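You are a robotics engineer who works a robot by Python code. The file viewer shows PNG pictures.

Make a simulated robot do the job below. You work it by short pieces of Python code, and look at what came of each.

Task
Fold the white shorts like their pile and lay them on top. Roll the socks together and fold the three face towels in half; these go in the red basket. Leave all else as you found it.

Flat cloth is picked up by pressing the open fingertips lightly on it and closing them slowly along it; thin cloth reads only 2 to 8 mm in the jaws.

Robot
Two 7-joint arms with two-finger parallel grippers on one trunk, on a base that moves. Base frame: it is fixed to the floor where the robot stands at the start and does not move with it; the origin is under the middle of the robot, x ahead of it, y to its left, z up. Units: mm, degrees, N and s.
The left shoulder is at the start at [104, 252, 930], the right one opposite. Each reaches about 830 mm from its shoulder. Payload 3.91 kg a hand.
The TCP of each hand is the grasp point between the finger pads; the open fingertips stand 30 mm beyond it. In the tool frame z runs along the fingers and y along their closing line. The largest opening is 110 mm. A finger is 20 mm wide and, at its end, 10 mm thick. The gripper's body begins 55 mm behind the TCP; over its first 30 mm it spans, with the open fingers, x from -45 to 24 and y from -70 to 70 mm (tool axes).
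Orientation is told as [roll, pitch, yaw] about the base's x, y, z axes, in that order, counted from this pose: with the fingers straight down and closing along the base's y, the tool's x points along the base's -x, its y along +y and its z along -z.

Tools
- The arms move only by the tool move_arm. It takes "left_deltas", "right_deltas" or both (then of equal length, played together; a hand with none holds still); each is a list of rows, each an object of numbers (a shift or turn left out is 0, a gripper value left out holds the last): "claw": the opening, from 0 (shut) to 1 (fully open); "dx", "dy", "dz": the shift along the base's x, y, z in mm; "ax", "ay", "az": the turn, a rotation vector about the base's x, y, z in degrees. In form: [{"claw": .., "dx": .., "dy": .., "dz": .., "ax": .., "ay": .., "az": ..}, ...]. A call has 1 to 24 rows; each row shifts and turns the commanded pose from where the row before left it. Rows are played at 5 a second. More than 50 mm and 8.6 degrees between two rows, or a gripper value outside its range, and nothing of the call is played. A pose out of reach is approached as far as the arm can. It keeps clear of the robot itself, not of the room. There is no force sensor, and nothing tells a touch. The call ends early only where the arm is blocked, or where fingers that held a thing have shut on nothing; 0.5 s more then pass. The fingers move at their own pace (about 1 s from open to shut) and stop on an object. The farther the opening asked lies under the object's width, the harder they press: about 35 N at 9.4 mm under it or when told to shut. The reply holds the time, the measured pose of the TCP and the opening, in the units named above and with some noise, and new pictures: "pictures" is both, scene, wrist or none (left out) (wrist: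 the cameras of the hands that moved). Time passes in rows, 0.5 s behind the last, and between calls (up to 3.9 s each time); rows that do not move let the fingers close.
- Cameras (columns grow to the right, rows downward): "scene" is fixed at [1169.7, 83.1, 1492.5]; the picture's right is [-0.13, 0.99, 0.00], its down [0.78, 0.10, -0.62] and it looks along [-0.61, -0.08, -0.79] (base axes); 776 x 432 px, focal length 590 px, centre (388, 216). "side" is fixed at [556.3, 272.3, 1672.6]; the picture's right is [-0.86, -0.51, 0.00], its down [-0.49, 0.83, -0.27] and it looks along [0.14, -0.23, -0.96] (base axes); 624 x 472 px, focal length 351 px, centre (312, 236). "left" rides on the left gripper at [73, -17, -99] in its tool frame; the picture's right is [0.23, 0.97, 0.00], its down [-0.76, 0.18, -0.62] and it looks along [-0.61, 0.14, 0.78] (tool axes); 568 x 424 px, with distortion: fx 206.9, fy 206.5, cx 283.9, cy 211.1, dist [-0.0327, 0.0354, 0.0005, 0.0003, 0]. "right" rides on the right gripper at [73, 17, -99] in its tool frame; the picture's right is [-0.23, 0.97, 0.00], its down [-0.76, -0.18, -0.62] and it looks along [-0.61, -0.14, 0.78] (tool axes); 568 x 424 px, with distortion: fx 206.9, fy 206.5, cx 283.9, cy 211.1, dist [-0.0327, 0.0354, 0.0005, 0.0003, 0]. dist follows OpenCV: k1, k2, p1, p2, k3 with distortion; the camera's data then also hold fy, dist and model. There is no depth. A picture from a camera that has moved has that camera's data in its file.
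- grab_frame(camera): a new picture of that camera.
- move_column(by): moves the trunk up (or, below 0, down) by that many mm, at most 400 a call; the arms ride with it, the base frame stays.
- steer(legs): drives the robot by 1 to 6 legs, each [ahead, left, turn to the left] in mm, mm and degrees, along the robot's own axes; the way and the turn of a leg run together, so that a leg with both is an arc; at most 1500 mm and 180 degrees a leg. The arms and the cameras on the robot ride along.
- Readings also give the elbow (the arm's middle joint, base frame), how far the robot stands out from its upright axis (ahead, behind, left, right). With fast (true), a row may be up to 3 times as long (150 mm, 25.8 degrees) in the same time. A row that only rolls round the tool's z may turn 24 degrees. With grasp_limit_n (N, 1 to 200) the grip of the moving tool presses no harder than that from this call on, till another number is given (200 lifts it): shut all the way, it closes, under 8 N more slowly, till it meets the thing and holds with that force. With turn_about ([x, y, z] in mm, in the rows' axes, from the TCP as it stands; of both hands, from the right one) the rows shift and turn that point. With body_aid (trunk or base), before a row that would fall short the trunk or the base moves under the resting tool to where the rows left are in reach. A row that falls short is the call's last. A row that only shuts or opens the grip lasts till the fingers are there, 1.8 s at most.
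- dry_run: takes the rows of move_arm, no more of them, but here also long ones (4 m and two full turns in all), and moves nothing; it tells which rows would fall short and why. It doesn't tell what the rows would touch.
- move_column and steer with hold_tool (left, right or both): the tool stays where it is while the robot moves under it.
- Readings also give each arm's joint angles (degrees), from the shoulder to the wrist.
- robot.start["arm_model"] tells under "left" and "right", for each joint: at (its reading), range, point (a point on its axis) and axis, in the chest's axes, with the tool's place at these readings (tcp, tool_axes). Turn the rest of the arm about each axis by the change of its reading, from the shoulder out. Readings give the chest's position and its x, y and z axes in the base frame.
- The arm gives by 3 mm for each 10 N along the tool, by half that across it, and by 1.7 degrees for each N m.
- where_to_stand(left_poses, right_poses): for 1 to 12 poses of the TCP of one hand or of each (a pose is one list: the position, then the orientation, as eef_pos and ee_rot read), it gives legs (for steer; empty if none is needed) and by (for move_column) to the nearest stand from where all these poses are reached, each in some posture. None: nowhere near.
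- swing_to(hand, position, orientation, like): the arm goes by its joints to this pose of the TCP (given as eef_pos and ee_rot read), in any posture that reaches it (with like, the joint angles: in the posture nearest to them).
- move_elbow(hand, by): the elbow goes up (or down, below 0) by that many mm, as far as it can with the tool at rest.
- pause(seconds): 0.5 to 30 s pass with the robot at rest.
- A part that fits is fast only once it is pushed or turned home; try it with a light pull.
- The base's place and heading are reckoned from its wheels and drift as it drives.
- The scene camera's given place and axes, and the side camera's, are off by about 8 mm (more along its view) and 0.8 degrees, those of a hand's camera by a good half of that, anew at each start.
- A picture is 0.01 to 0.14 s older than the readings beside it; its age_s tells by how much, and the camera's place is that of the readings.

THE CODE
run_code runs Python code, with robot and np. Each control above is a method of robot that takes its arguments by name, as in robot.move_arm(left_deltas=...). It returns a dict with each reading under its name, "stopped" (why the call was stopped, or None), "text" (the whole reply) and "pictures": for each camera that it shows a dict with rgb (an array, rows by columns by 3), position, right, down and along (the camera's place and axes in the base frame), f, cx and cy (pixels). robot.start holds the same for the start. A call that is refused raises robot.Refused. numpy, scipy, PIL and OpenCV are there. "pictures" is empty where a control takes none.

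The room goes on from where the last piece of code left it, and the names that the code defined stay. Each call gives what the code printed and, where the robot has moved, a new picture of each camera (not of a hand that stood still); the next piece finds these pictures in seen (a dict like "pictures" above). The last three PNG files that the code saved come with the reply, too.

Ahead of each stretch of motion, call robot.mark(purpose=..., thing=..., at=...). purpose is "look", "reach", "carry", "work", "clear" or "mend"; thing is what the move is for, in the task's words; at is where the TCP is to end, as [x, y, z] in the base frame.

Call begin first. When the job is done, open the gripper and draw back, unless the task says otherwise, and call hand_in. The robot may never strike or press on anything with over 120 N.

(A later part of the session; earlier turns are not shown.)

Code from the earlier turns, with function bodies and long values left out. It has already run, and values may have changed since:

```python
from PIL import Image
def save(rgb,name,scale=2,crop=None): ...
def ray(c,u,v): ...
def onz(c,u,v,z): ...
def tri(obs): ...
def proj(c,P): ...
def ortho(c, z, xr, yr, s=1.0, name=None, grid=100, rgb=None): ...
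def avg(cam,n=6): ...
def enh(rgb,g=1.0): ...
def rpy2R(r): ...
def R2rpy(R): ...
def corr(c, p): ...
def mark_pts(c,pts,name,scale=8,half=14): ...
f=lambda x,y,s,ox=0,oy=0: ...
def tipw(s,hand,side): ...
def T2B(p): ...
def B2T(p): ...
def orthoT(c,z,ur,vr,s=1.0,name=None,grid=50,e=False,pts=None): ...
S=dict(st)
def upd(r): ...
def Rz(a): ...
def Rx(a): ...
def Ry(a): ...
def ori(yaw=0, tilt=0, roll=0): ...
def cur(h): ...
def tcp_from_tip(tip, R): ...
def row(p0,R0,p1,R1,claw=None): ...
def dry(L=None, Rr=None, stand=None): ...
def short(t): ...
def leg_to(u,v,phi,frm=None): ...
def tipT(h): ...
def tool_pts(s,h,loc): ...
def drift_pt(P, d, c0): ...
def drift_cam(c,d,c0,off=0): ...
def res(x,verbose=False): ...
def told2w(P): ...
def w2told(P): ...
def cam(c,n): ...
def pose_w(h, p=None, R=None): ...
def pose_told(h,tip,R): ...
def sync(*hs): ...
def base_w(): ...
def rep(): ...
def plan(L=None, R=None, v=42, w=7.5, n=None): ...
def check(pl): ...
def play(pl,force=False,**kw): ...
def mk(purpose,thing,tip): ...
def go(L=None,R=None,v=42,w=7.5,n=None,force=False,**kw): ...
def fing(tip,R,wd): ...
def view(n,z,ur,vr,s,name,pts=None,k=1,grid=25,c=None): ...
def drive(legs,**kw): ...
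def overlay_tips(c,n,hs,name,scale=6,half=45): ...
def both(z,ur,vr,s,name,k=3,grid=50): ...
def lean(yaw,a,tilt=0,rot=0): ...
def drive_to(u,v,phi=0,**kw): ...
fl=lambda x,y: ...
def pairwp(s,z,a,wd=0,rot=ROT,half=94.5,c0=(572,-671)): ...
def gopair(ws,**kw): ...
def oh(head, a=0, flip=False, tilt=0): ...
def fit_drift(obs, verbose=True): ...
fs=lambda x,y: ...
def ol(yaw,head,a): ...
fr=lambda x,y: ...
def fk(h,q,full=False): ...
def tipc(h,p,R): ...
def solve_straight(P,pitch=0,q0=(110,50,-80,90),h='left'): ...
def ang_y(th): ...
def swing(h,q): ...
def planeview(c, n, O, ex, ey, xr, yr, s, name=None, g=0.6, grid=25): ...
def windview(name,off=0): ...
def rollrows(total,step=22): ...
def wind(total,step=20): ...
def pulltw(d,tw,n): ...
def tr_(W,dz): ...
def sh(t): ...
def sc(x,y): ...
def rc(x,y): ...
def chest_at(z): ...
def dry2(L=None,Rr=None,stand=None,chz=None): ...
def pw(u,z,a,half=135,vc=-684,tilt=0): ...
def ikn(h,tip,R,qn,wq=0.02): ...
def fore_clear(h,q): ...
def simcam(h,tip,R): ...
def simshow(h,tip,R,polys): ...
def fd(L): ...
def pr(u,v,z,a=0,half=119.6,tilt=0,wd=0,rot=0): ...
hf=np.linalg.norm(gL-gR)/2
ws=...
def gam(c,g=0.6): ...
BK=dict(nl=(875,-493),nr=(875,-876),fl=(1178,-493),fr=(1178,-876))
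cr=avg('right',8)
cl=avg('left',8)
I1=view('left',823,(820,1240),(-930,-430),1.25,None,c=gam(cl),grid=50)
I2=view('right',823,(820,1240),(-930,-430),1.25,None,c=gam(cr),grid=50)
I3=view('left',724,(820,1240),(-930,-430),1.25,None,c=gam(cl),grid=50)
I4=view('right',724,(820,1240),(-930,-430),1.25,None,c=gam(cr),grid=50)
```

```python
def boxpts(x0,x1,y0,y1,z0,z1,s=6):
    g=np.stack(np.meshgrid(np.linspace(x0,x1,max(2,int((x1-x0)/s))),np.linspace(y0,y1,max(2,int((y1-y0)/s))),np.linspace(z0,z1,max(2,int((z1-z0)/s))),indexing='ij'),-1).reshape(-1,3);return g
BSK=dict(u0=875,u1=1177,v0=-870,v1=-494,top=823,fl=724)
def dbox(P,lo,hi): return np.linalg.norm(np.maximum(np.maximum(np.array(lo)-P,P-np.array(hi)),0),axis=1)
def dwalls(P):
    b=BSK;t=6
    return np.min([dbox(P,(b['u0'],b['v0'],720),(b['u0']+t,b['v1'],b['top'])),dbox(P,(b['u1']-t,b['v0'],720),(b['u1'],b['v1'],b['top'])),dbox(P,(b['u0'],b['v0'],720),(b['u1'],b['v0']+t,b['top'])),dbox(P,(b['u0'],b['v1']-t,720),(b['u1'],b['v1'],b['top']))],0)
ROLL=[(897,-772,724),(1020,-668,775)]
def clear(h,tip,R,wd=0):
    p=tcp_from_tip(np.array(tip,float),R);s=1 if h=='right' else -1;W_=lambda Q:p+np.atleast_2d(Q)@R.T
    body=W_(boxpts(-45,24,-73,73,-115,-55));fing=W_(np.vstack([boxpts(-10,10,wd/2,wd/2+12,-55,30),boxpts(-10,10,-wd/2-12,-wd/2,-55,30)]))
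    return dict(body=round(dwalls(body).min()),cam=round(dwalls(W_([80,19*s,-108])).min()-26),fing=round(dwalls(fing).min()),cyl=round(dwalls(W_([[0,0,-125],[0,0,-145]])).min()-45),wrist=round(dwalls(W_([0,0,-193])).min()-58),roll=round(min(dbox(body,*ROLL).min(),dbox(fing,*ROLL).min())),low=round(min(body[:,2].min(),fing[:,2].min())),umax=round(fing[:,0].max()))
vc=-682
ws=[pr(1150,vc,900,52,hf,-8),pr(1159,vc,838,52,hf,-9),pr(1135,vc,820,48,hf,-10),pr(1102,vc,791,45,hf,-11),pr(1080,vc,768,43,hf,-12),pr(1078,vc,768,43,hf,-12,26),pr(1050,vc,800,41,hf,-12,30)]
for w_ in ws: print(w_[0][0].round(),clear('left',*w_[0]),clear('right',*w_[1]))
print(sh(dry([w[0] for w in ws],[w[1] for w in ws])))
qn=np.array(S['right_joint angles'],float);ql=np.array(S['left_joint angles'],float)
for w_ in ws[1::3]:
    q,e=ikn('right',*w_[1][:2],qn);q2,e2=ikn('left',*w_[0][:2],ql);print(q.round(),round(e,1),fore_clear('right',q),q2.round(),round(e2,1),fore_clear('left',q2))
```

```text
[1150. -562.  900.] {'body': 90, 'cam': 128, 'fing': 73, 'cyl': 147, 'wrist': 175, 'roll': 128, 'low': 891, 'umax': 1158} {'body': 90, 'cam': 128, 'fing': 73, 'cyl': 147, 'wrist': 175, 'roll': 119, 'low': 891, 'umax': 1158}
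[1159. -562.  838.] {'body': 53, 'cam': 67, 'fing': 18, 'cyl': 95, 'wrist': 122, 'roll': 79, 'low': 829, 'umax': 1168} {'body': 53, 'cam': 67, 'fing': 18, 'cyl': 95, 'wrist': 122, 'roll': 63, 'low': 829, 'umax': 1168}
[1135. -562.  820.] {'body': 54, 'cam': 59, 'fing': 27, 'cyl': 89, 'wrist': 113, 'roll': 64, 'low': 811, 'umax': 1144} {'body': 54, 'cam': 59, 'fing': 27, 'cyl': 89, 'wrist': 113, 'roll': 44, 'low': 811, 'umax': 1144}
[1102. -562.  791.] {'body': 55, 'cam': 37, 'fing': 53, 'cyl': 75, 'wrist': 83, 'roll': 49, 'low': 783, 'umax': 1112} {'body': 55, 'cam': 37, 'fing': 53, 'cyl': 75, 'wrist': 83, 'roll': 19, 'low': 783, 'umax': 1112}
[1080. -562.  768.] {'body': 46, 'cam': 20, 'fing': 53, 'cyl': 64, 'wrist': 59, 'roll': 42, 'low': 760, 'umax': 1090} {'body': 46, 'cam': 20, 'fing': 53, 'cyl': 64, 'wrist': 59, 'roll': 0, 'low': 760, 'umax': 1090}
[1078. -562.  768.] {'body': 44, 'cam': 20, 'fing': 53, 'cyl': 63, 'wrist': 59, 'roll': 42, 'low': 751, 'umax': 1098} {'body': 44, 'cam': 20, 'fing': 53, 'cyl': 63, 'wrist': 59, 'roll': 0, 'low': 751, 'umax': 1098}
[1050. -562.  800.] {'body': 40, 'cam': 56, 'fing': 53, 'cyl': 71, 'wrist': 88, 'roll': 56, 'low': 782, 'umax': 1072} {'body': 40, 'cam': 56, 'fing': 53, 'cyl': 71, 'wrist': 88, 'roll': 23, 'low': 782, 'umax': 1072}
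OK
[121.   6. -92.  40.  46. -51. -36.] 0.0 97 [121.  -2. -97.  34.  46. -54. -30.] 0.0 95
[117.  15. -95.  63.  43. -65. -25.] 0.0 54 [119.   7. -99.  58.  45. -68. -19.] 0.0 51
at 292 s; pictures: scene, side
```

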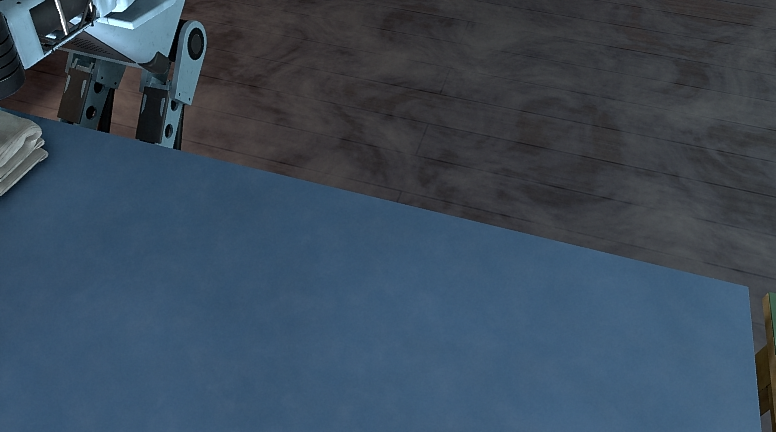

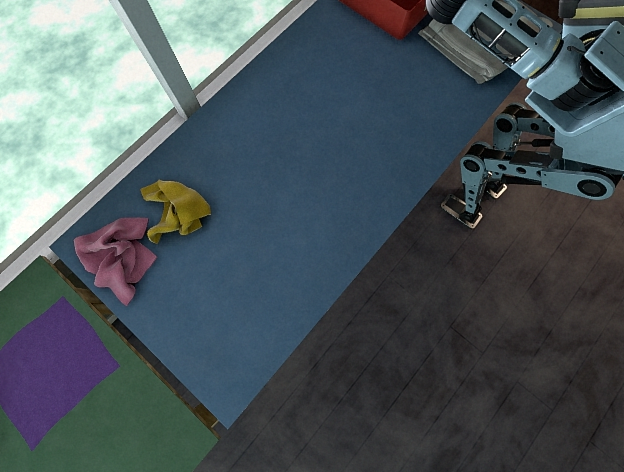

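```python
ws=[pr(1135,vc,915,50,hf,-5),pr(1158,vc,836,52,hf,-5),pr(1135,vc,820,48,hf,-5),pr(1103,vc,793,44,hf,-5),pr(1082,vc,771,40,hf,-6)]
for w_ in ws[-2:]: print(w_[0][0].round(),clear('left',*w_[0]),clear('right',*w_[1]))
ok=gopair(ws[:2],v=[28,20]);rep()
def sideviews(name,half,ur=(980,1200),zr=(700,880),s=2.7,off=16,k=4):
    global cl,cr
    cl=avg('left',k);cr=avg('right',k);tL=pose_w('left')[0];tR=pose_w('right')[0]
    I=[planeview(c,n,np.array([0,v,0.]),np.array([1.,0,0]),np.array([0,0,1.]),ur,zr,s,g=0.5,grid=20) for c,n,v in((cl,'left',tL[1]+off),(cr,'right',tR[1]-off))]
    Image.fromarray(np.hstack(I)).save(name)
    Image.fromarray(np.hstack([enh(cl['rgb'],0.5)[20:300,100:420],enh(cr['rgb'],0.5)[20:300,160:480]])).resize((1280,560),Image.LANCZOS).save('w.png')
sideviews('a.png',hf)
```

```text
[1103. -562.  793.] {'body': 46, 'cam': 35, 'fing': 52, 'cyl': 66, 'wrist': 89, 'roll': 59, 'low': 785, 'umax': 1112} {'body': 46, 'cam': 35, 'fing': 52, 'cyl': 66, 'wrist': 89, 'roll': 26, 'low': 785, 'umax': 1112}
[1082. -562.  771.] {'body': 47, 'cam': 22, 'fing': 52, 'cyl': 58, 'wrist': 74, 'roll': 53, 'low': 763, 'umax': 1092} {'body': 47, 'cam': 22, 'fing': 52, 'cyl': 58, 'wrist': 74, 'roll': 11, 'low': 763, 'umax': 1092}
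t 294.6 stopped None base [ 301.1 -631.9   -1.9] chest z 1035.0
left tip [1157.4 -562.9  836.1] meas-cmd [-0.6 -0.5  0.1] rpy [ 52.2   3.4 -86.1] w 2.0 q [120, 2, -93, 39, 44, -53, -31] elb [ 748. -393.  997.]
right tip [1157.4 -801.8  836.6] meas-cmd [-0.6 -0.2  0.6] rpy [-52.2   3.   86. ] w 2.0 q [120, 10, -90, 44, 47, -49, -38] elb [ 771. -905.  997.]
at 295 s; pictures: scene, right, left, side, a.png, w.png
```

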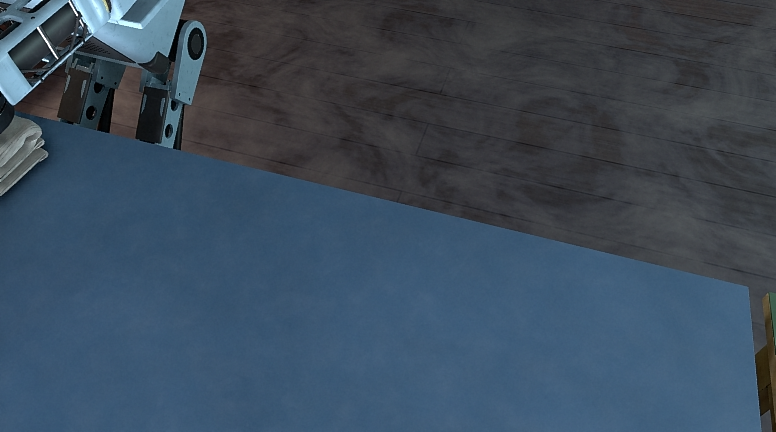

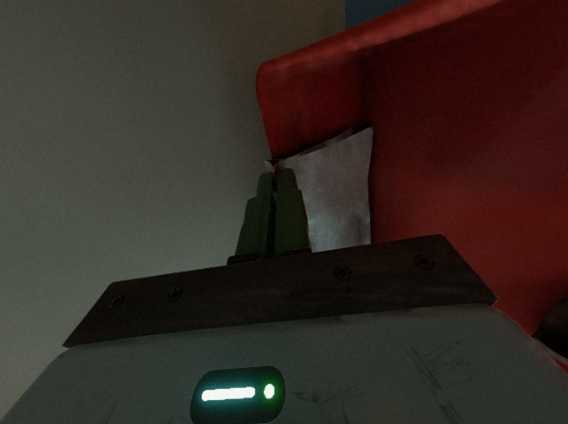

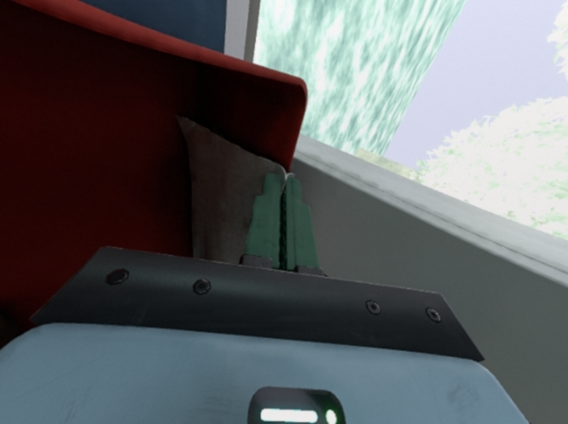

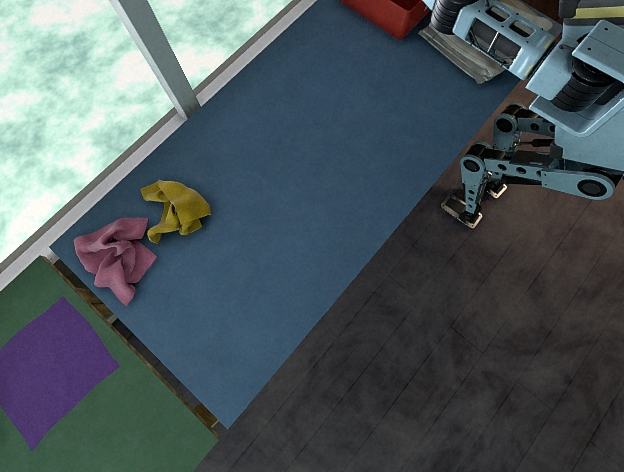

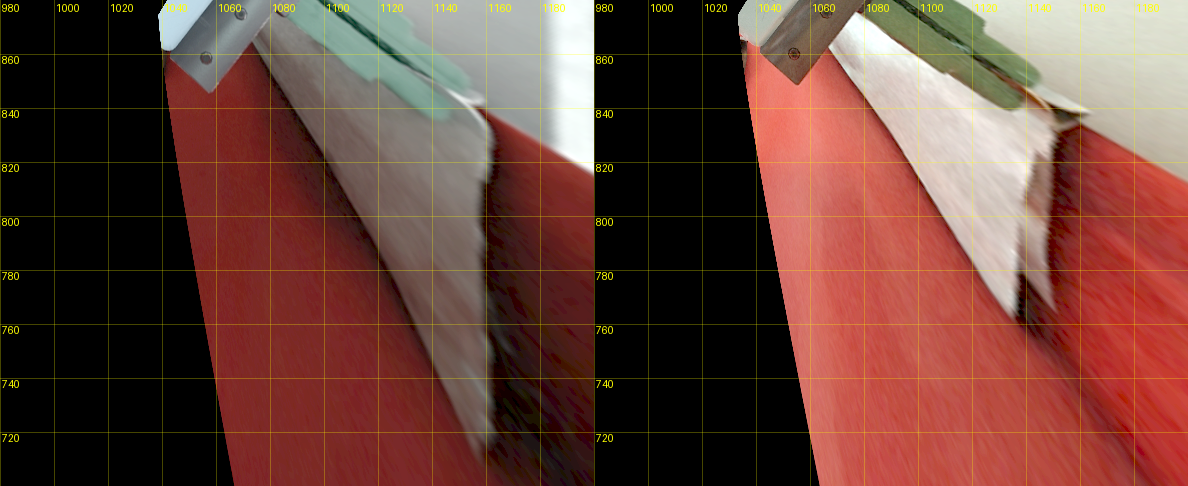

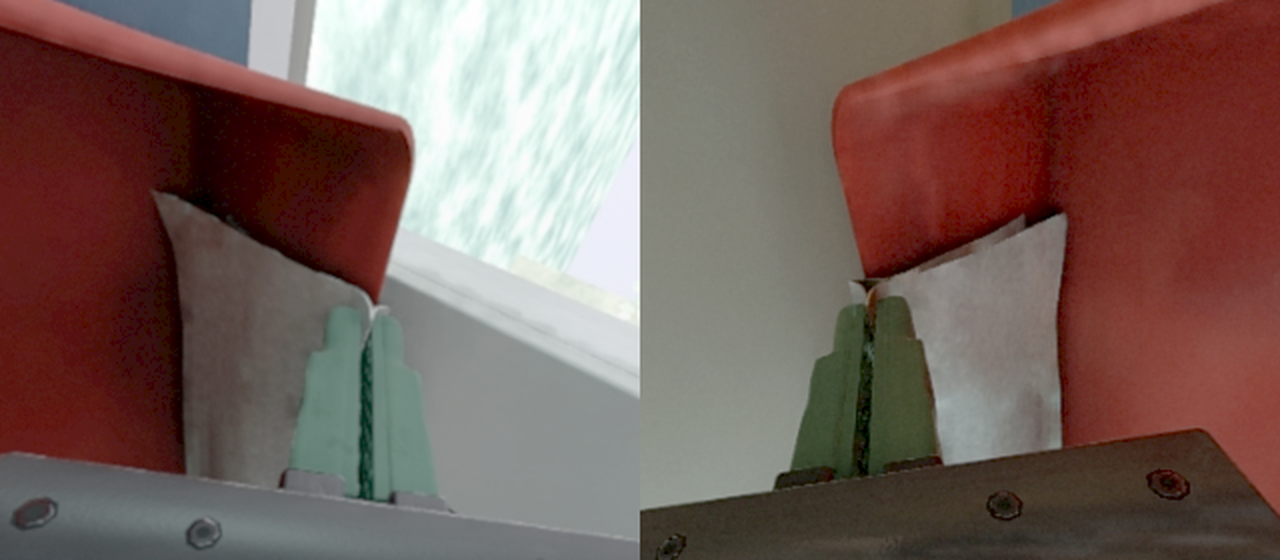

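```python
ws2=[pr(1139,vc,819,48,hf,-5),pr(1110,vc,793,44,hf,-5),pr(1088,vc,769,41,hf,-6)]
print(clear('right',*ws2[-1][1]))
ok=gopair(ws2,v=12);rep()
def topviews(name,z=727,ur=(960,1200),vr=(-890,-480),s=1.5,k=5,g=0.6):
    global cl,cr
    cl=avg('left',k);cr=avg('right',k)
    Image.fromarray(np.hstack([view('left',z,ur,vr,s,None,c=gam(cl,g),grid=25),view('right',z,ur,vr,s,None,c=gam(cr,g),grid=25)])).save(name)
    Image.fromarray(np.hstack([enh(cl['rgb'],0.5)[0:300,80:400],enh(cr['rgb'],0.5)[0:300,180:500]])).resize((1280,600),Image.LANCZOS).save('w.png')
topviews('a.png')
```

```text
{'body': 47, 'cam': 18, 'fing': 52, 'cyl': 56, 'wrist': 72, 'roll': 7, 'low': 761, 'umax': 1098}
t 297.3 stopped None base [ 301.1 -631.9   -1.9] chest z 1035.2
left tip [1087.7 -562.3  769.2] meas-cmd [-0.3  0.   0.2] rpy [ 41.2   4.6 -86.2] w 2.0 q [118, 10, -95, 58, 48, -63, -25] elb [ 743. -351.  981.]
right tip [1087.4 -801.5  769.4] meas-cmd [-0.6  0.1  0.4] rpy [-41.1   4.6  85.9] w 2.0 q [116, 17, -91, 61, 48, -61, -33] elb [ 764. -947.  977.]
at 297 s; pictures: scene, right, left, side, a.png, w.png
```

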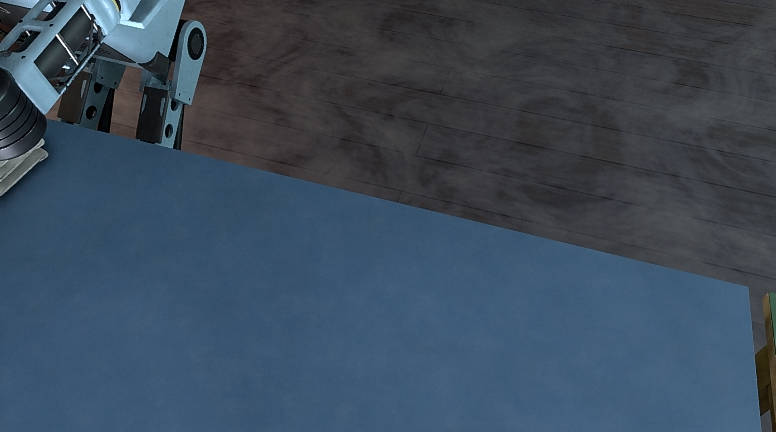

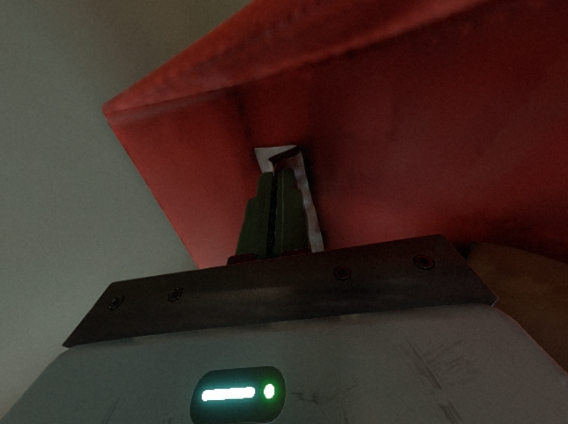

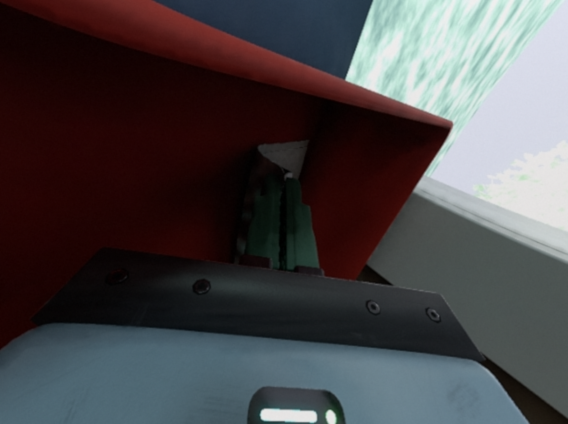

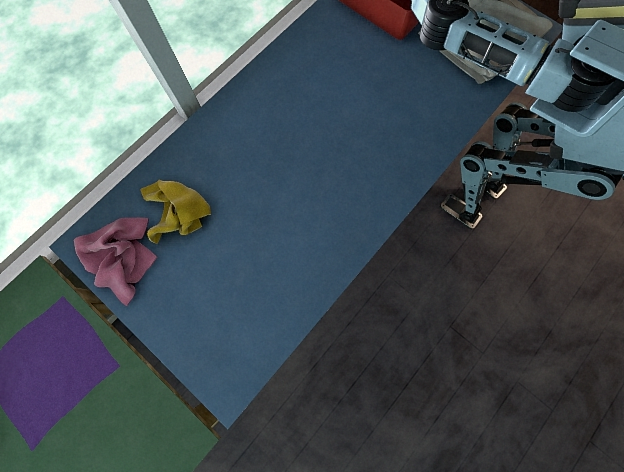

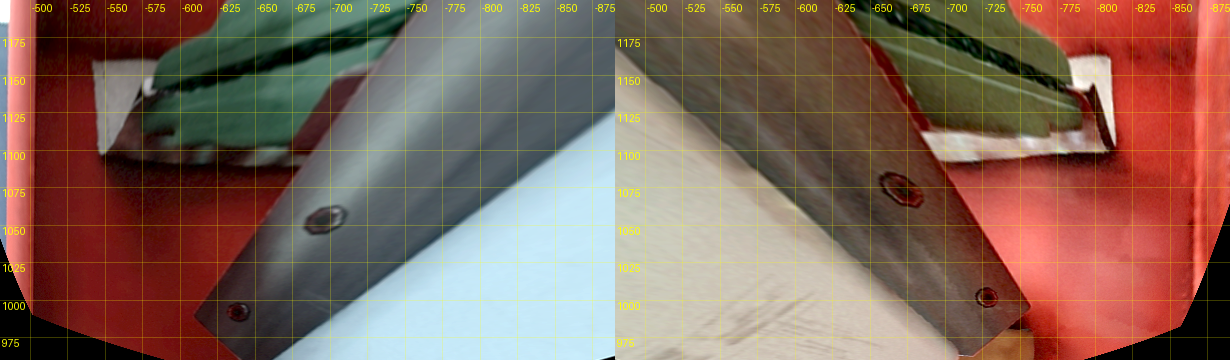

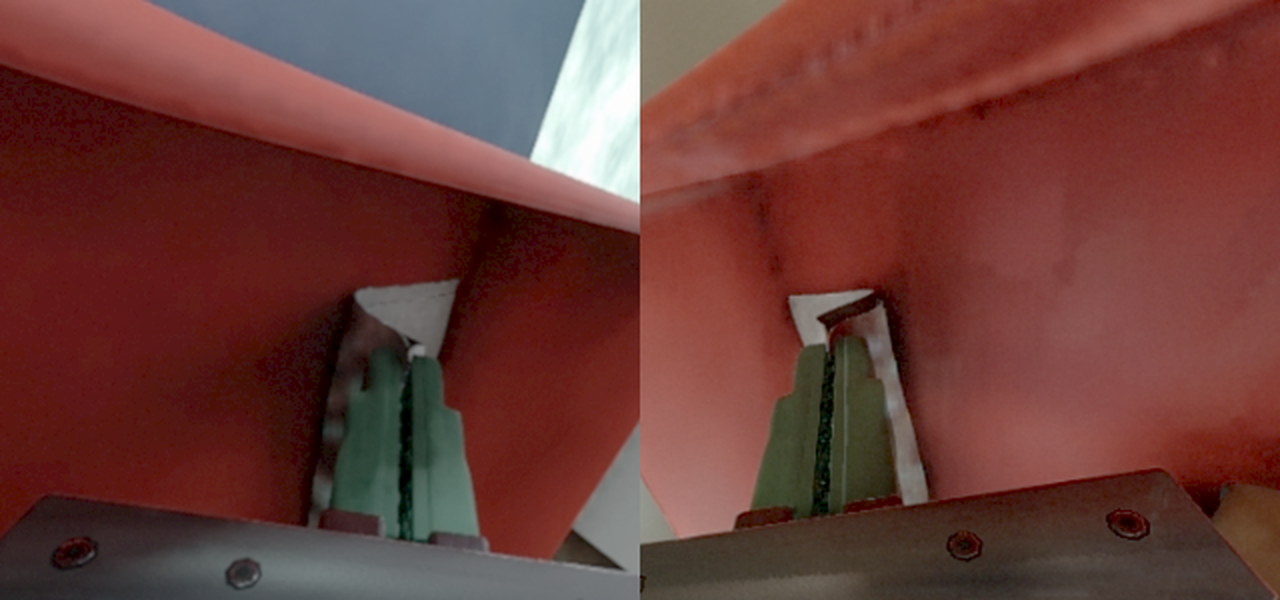

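```python
ROLL=[(897,-775,724),(1020,-657,768)]
ws3=[pr(1072,vc,752,35,hf,-9),pr(1060,vc,740,28,hf,-11),pr(1054,vc,740,25,hf,-11,28),pr(1018,vc,738,14,hf,-9,30),pr(1005,vc,790,14,hf,-7,34),pr(990,vc,880,18,hf,-3,40)]
for w_ in ws3: print(w_[0][0].round(),clear('left',*w_[0]),'\n      ',clear('right',*w_[1]))
print(sh(dry([w[0] for w in ws3],[w[1] for w in ws3])))
qn=np.array(S['right_joint angles'],float);ql=np.array(S['left_joint angles'],float)
for w_ in ws3[1::2]:
    q,e=ikn('right',*w_[1][:2],qn);q2,e2=ikn('left',*w_[0][:2],ql);print(q.round(),round(e,1),fore_clear('right',q),q2.round(),round(e2,1),fore_clear('left',q2))
```

```text
[1072. -562.  752.] {'body': 48, 'cam': 16, 'fing': 52, 'cyl': 58, 'wrist': 70, 'roll': 37, 'low': 745, 'umax': 1083} 
       {'body': 48, 'cam': 16, 'fing': 52, 'cyl': 58, 'wrist': 70, 'roll': 6, 'low': 745, 'umax': 1083}
[1060. -562.  740.] {'body': 48, 'cam': 18, 'fing': 53, 'cyl': 61, 'wrist': 77, 'roll': 35, 'low': 734, 'umax': 1071} 
       {'body': 48, 'cam': 18, 'fing': 53, 'cyl': 61, 'wrist': 77, 'roll': 6, 'low': 734, 'umax': 1071}
[1054. -562.  740.] {'body': 49, 'cam': 22, 'fing': 53, 'cyl': 63, 'wrist': 84, 'roll': 36, 'low': 729, 'umax': 1078} 
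       {'body': 49, 'cam': 22, 'fing': 53, 'cyl': 63, 'wrist': 84, 'roll': 8, 'low': 729, 'umax': 1078}
[1018. -562.  738.] {'body': 40, 'cam': 31, 'fing': 52, 'cyl': 63, 'wrist': 97, 'roll': 47, 'low': 731, 'umax': 1045} 
       {'body': 40, 'cam': 31, 'fing': 52, 'cyl': 63, 'wrist': 97, 'roll': 11, 'low': 731, 'umax': 1045}
[1005. -562.  790.] {'body': 44, 'cam': 80, 'fing': 52, 'cyl': 98, 'wrist': 138, 'roll': 86, 'low': 783, 'umax': 1033} 
       {'body': 44, 'cam': 80, 'fing': 52, 'cyl': 98, 'wrist': 138, 'roll': 22, 'low': 783, 'umax': 1033}
[ 990. -562.  880.] {'body': 114, 'cam': 161, 'fing': 71, 'cyl': 169, 'wrist': 214, 'roll': 133, 'low': 870, 'umax': 1021} 
       {'body': 114, 'cam': 161, 'fing': 71, 'cyl': 169, 'wrist': 214, 'roll': 103, 'low': 870, 'umax': 1021}
OK
[116.  11. -90.  53.  57. -71. -41.] 0.0 58 [116.   3. -93.  47.  57. -72. -34.] 0.0 55
[116.  11. -86.  51.  67. -81. -49.] 0.0 72 [116.   4. -88.  46.  67. -82. -42.] 0.0 69
[127.  22. -82.  71.  74. -89. -43.] 0.0 186 [128.  15. -84.  69.  74. -90. -35.] 0.0 184
at 297 s; pictures: scene, side
```

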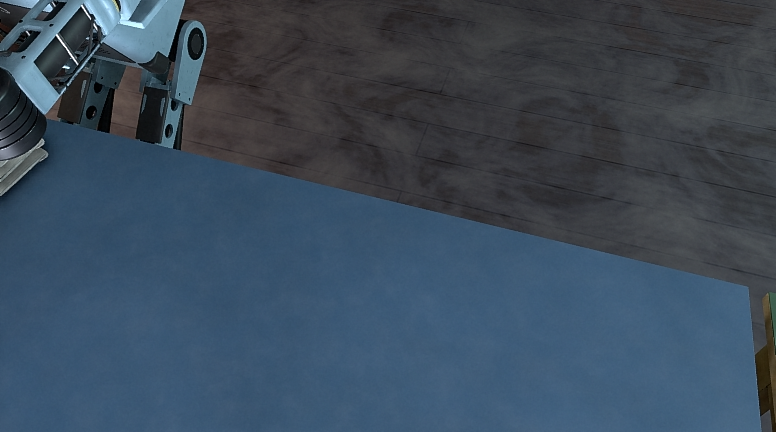

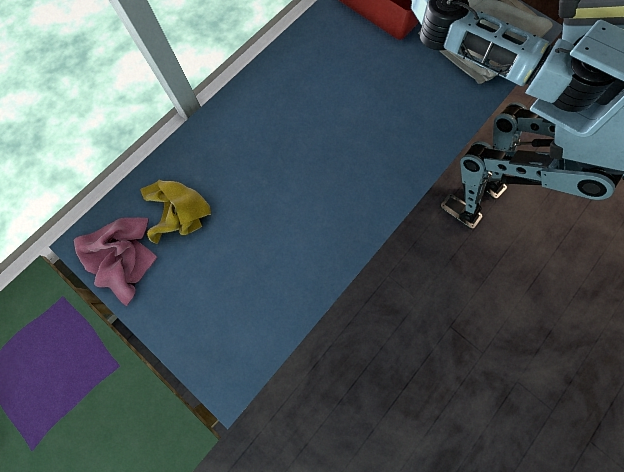

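```python
ok=gopair(ws3[:2],v=12)
topviews('b.png')
if ok:
    mk('clear','white face towel',(1018,-802,738))
    ok=gopair([pr(1057,vc,740,27,hf,-11,26)],n=[3])
rep()
topviews('a.png')
```

```text
t 299.8 stopped None base [ 301.1 -631.9   -1.9] chest z 1035.1
left tip [1056.9 -562.5  740. ] meas-cmd [-0.1 -0.1  0. ] rpy [ 27.7   9.8 -85.1] w 26.2 q [116, 4, -93, 48, 58, -73, -35] elb [ 745. -385.  975.]
right tip [1057.4 -801.1  739.9] meas-cmd [ 0.4  0.5 -0.1] rpy [-27.9   9.8  85. ] w 26.4 q [117, 12, -92, 53, 58, -71, -41] elb [ 768. -917.  978.]
at 300 s; pictures: scene, right, left, side, b.png, a.png, w.png
```

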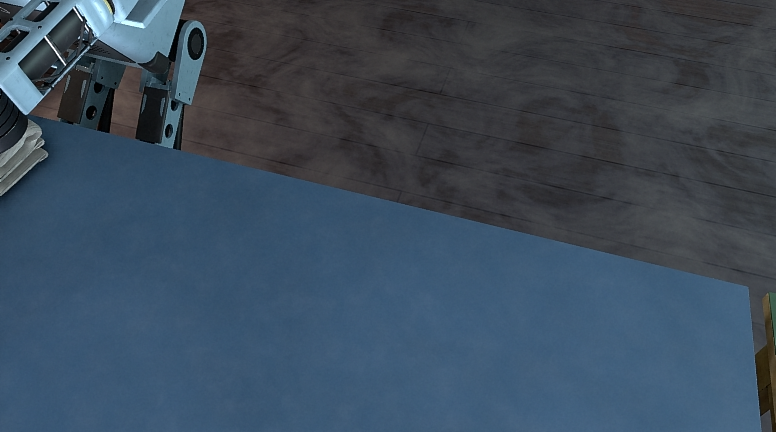

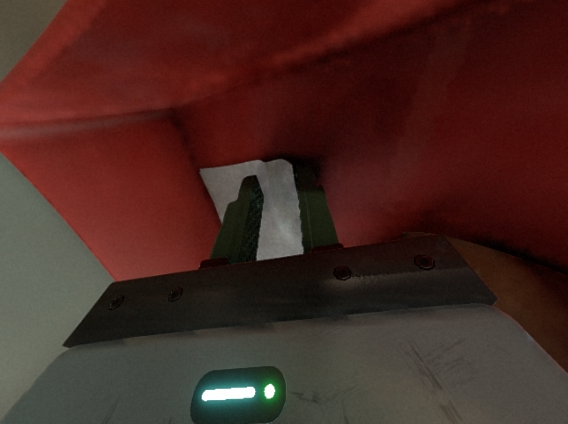

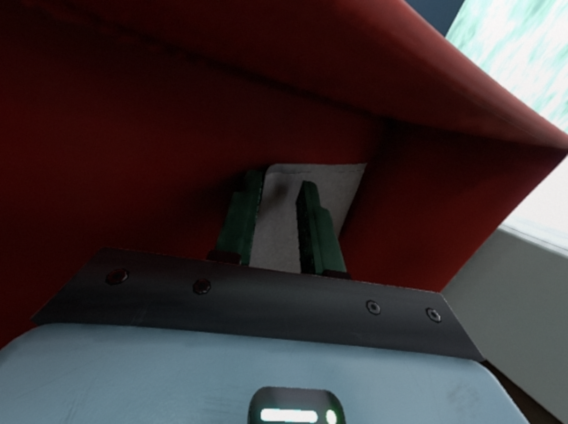

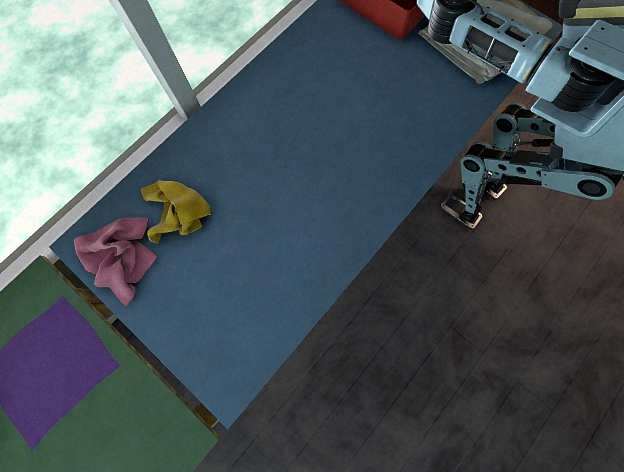

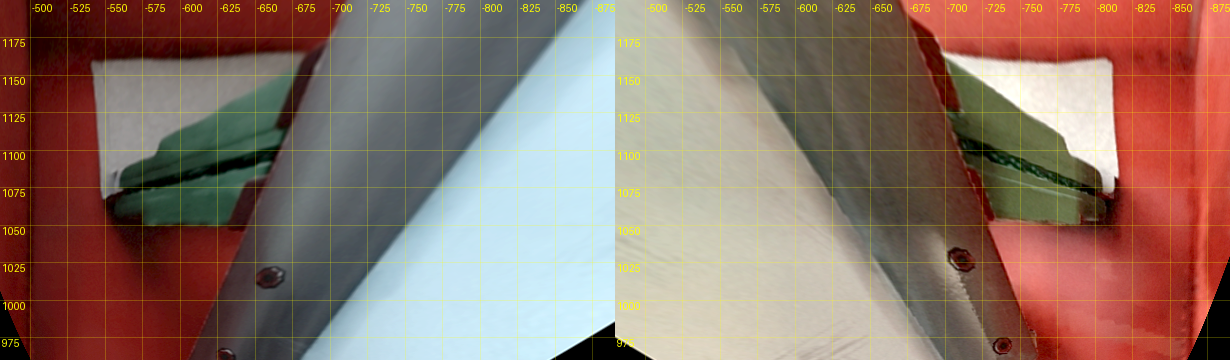

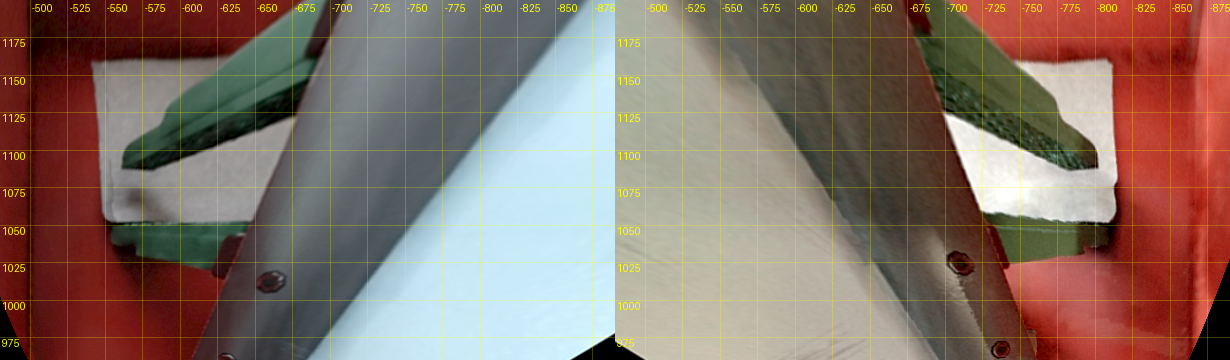

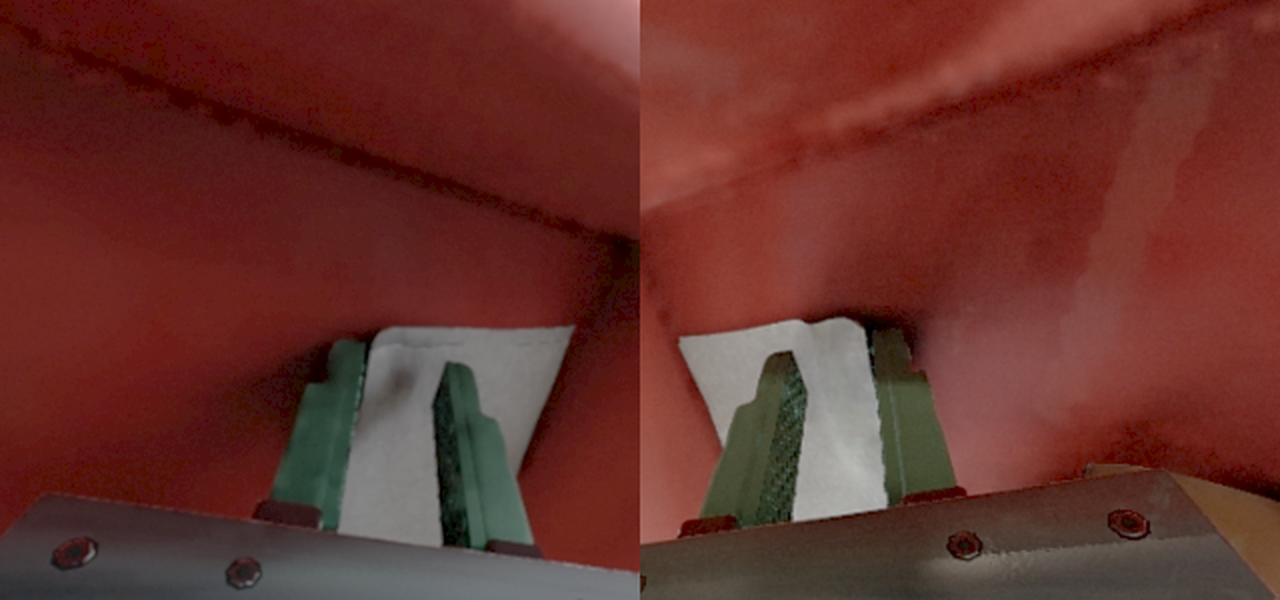

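```python
mk('clear','white face towel',(985,-802,870))
ok=gopair([pr(1020,vc,739,16,hf,-9,30),pr(1003,vc,790,14,hf,-6,40),pr(985,vc,870,10,hf,0,52)],v=[12,25,34])
rep()
topviews('a.png',ur=(860,1200))
```

```text
t 302.1 stopped None base [ 301.  -631.9   -1.9] chest z 1034.0
left tip [ 984.  -562.7  869.8] meas-cmd [-1.  -0.4 -0.2] rpy [ 10.1   0.2 -90.1] w 52.2 q [127, 13, -82, 62, 80, -92, -40] elb [ 742. -329. 1040.]
right tip [ 984.6 -801.9  870.1] meas-cmd [-0.4 -0.3  0.1] rpy [-10.   -0.2  90.3] w 52.2 q [126, 20, -80, 63, 80, -92, -50] elb [ 765. -964. 1038.]
at 302 s; pictures: scene, right, left, side, a.png, w.png
```

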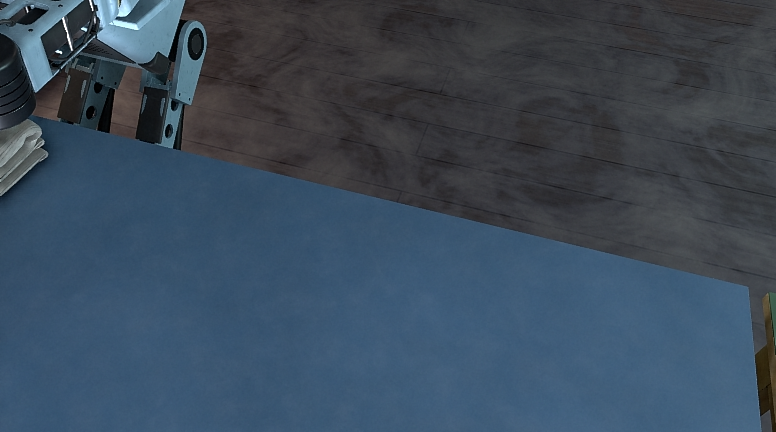

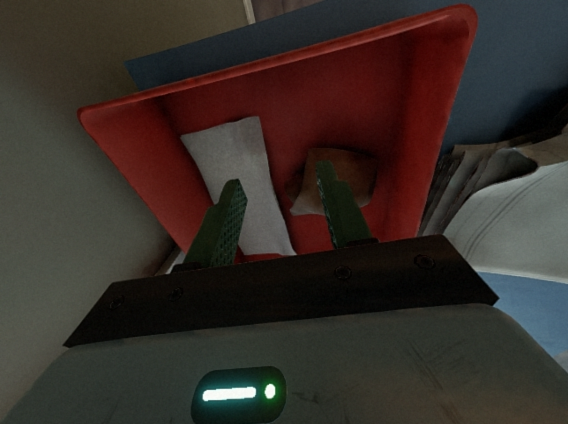

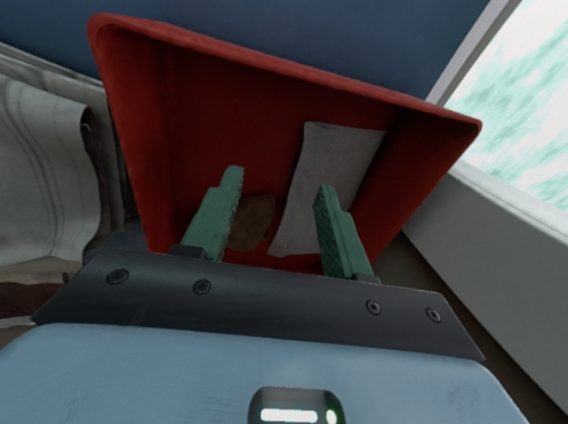

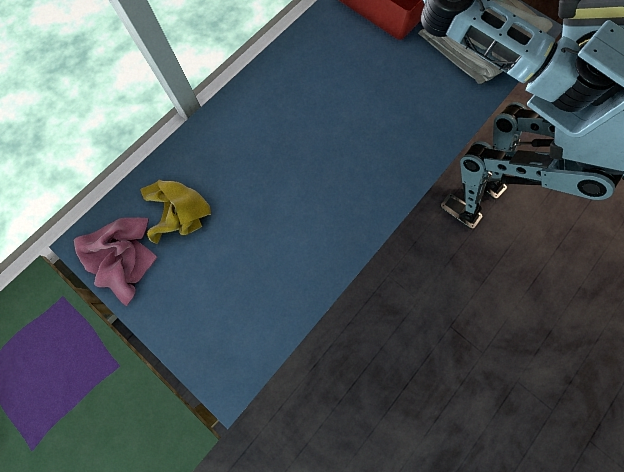

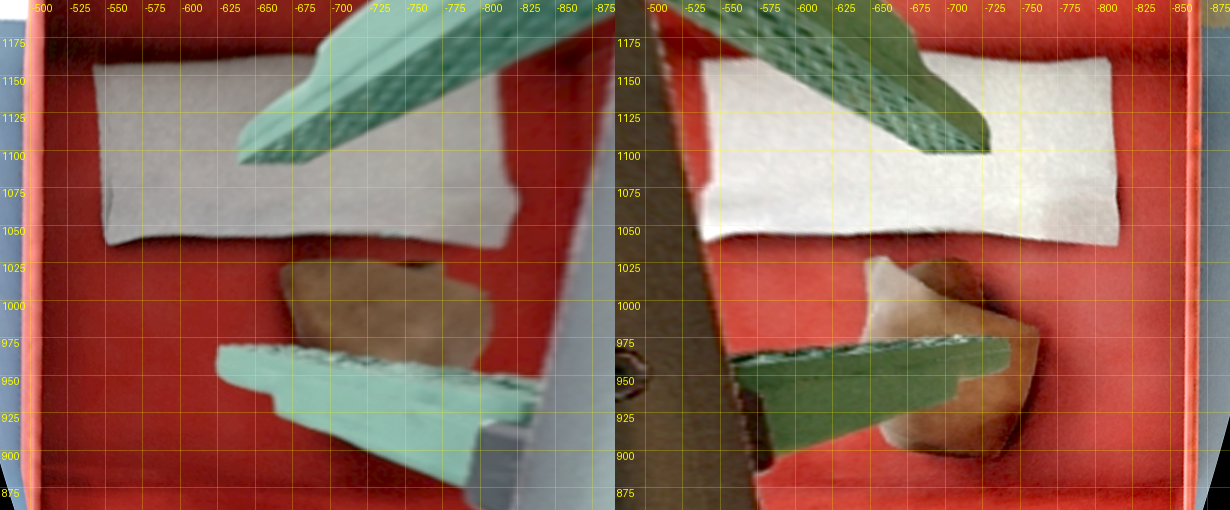

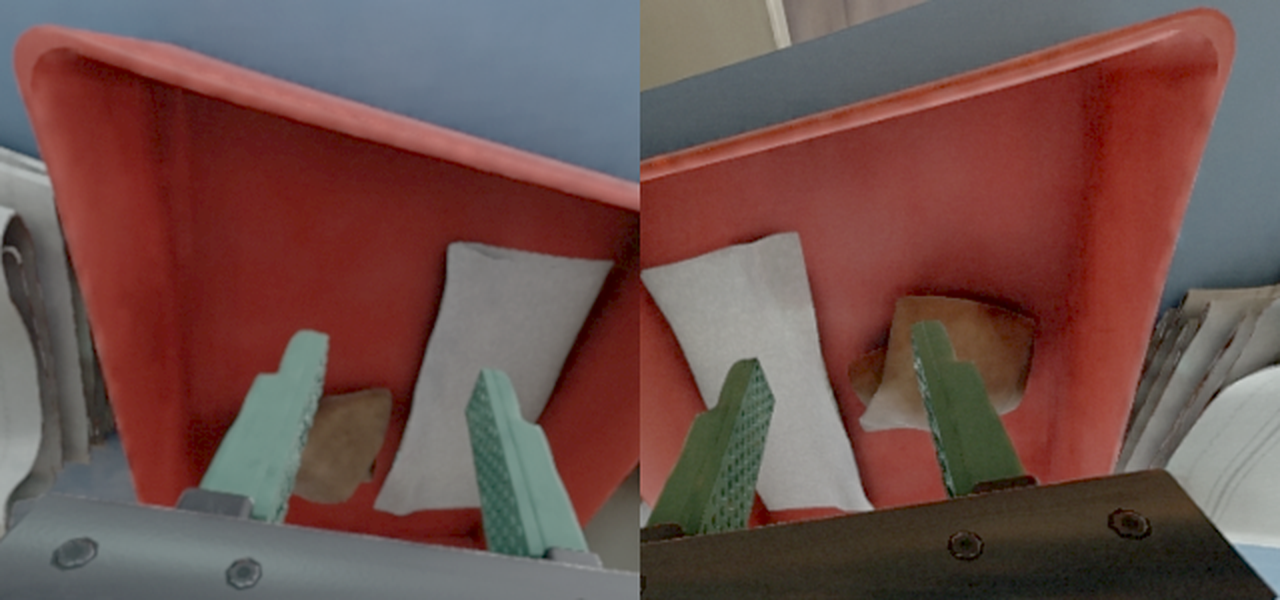

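```python
Cl,Cr=cam(cl,'left'),cam(cr,'right')
Image.fromarray(np.hstack([enh(cl['rgb'],0.5)[170:270,200:310],enh(cr['rgb'],0.5)[130:230,275:385]])).resize((1320,600),Image.LANCZOS).save('w.png')
# rim height from the far-left and near corners seen in this and earlier views
cr_first=cam(cr,'right')
g0=np.array([950,-718,734.])
Wr=[(np.array([955,-735,850.]),ori(165),100),(g0+[0,0,60],ori(180),110),(g0,ori(180),110),(g0,ori(180),64),(g0+[0,2,10],ori(168),64),(np.array([936,-672,744.]),ori(84),64),(np.array([944,-672,745.]),ori(84),86),(np.array([944,-690,850.]),ori(86),86)]
for w_ in Wr: print(w_[0],clear('right',*w_))
bw=base_w()
print(sh(dry([(np.array([bw[0]+520,bw[1]+170,900]),lean(-90,5))]*len(Wr),Wr)))
```

```text
[ 955. -735.  850.] {'body': 113, 'cam': 162, 'fing': 55, 'cyl': 151, 'wrist': 203, 'roll': 82, 'low': 850, 'umax': 981}
[ 950. -718.  794.] {'body': 61, 'cam': 141, 'fing': 59, 'cyl': 99, 'wrist': 148, 'roll': 26, 'low': 794, 'umax': 960}
[ 950. -718.  734.] {'body': 24, 'cam': 110, 'fing': 59, 'cyl': 50, 'wrist': 93, 'roll': 0, 'low': 734, 'umax': 960}
[ 950. -718.  734.] {'body': 24, 'cam': 110, 'fing': 59, 'cyl': 50, 'wrist': 93, 'roll': 0, 'low': 734, 'umax': 960}
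[ 950. -716.  744.] {'body': 11, 'cam': 101, 'fing': 50, 'cyl': 58, 'wrist': 102, 'roll': 0, 'low': 744, 'umax': 969}
[ 936. -672.  744.] {'body': 6, 'cam': 39, 'fing': 10, 'cyl': 49, 'wrist': 96, 'roll': 0, 'low': 744, 'umax': 981}
[ 944. -672.  745.] {'body': 7, 'cam': 44, 'fing': 7, 'cyl': 54, 'wrist': 100, 'roll': 0, 'low': 745, 'umax': 1000}
[ 944. -690.  850.] {'body': 112, 'cam': 143, 'fing': 28, 'cyl': 148, 'wrist': 200, 'roll': 82, 'low': 850, 'umax': 1000}
OK
at 302 s; pictures: scene, side, w.png
```

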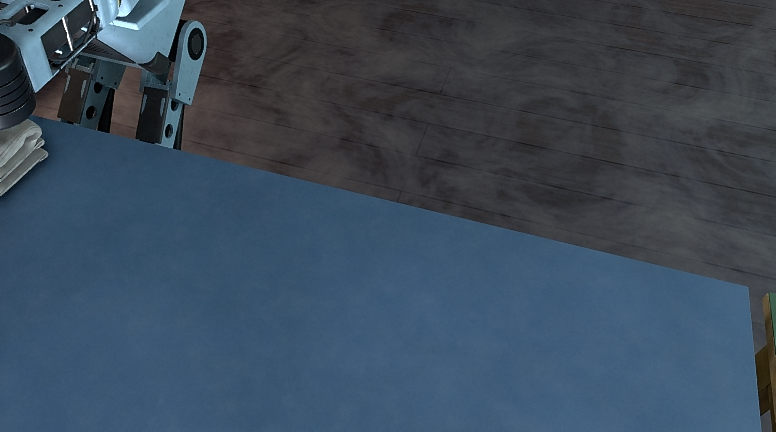

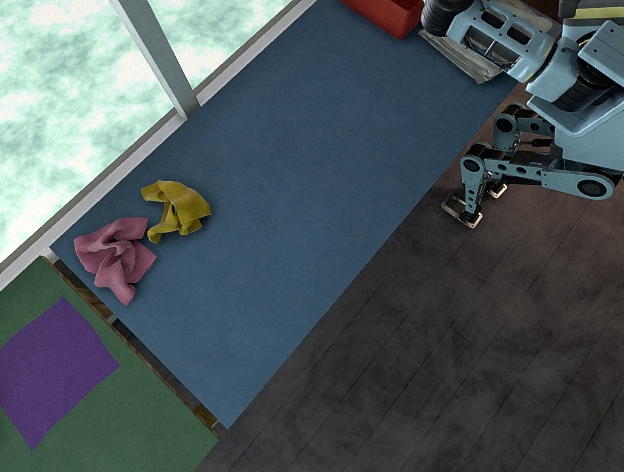

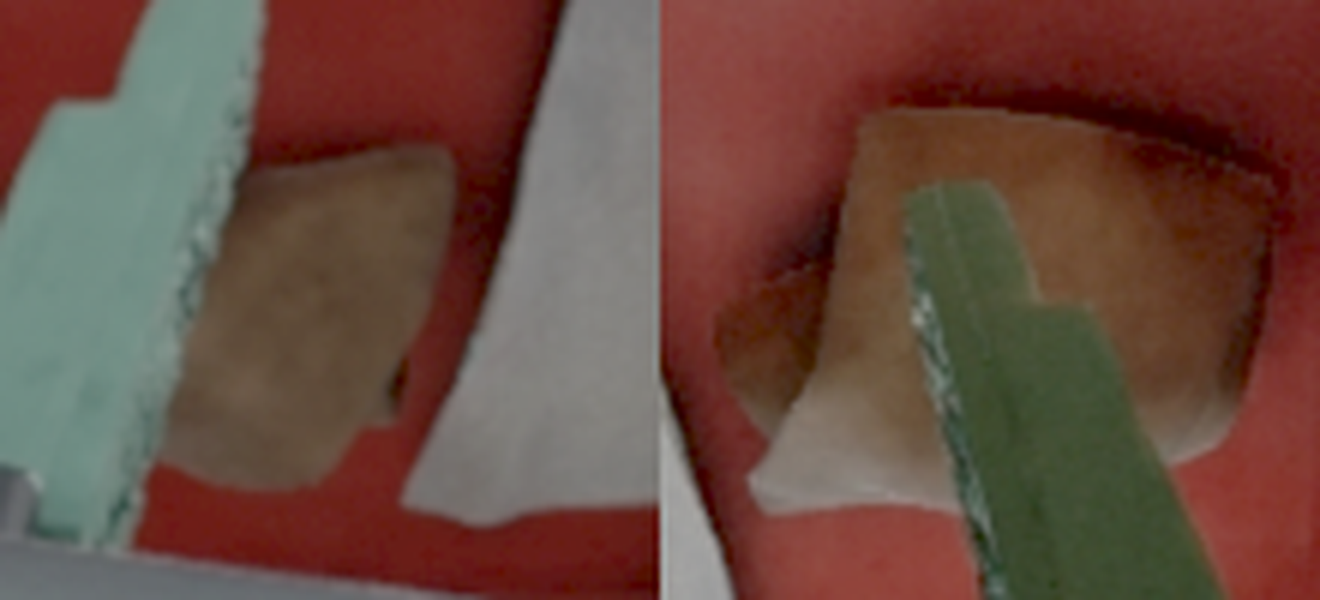

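```python
tL=np.array([bw[0]+520,bw[1]+150,910])
mk('reach','socks',g0)
ok=go(L=[(tL+[30,-10,-5],lean(-90,6),52),(tL,lean(-90,5),52)],R=[Wr[0],(g0+[0,0,66],ori(180),110)],v=36)
rep()
cr=avg('right',6)
view('right',745,(860,1060),(-820,-620),4,'a.png',c=gam(cr),grid=20,pts=[g0+[0,55,0],g0-[0,55,0]])
```

```text
t 305.1 stopped None base [ 301.1 -631.9   -1.9] chest z 1036.0
left tip [ 821.1 -481.6  910.5] meas-cmd [0.  0.4 0.5] rpy [  5.2   0.1 -89.9] w 52.2 q [127, 38, -76, 107, 92, -103, -19] elb [ 684. -194. 1045.]
right tip [ 950.3 -718.   799.9] meas-cmd [ 0.3 -0.  -0.1] rpy [   0.    -0.2 -180. ] w 110.0 q [121, 8, -83, 55, 83, -94, -136] elb [ 771. -895. 1008.]
at 305 s; pictures: scene, right, left, side, a.png
```

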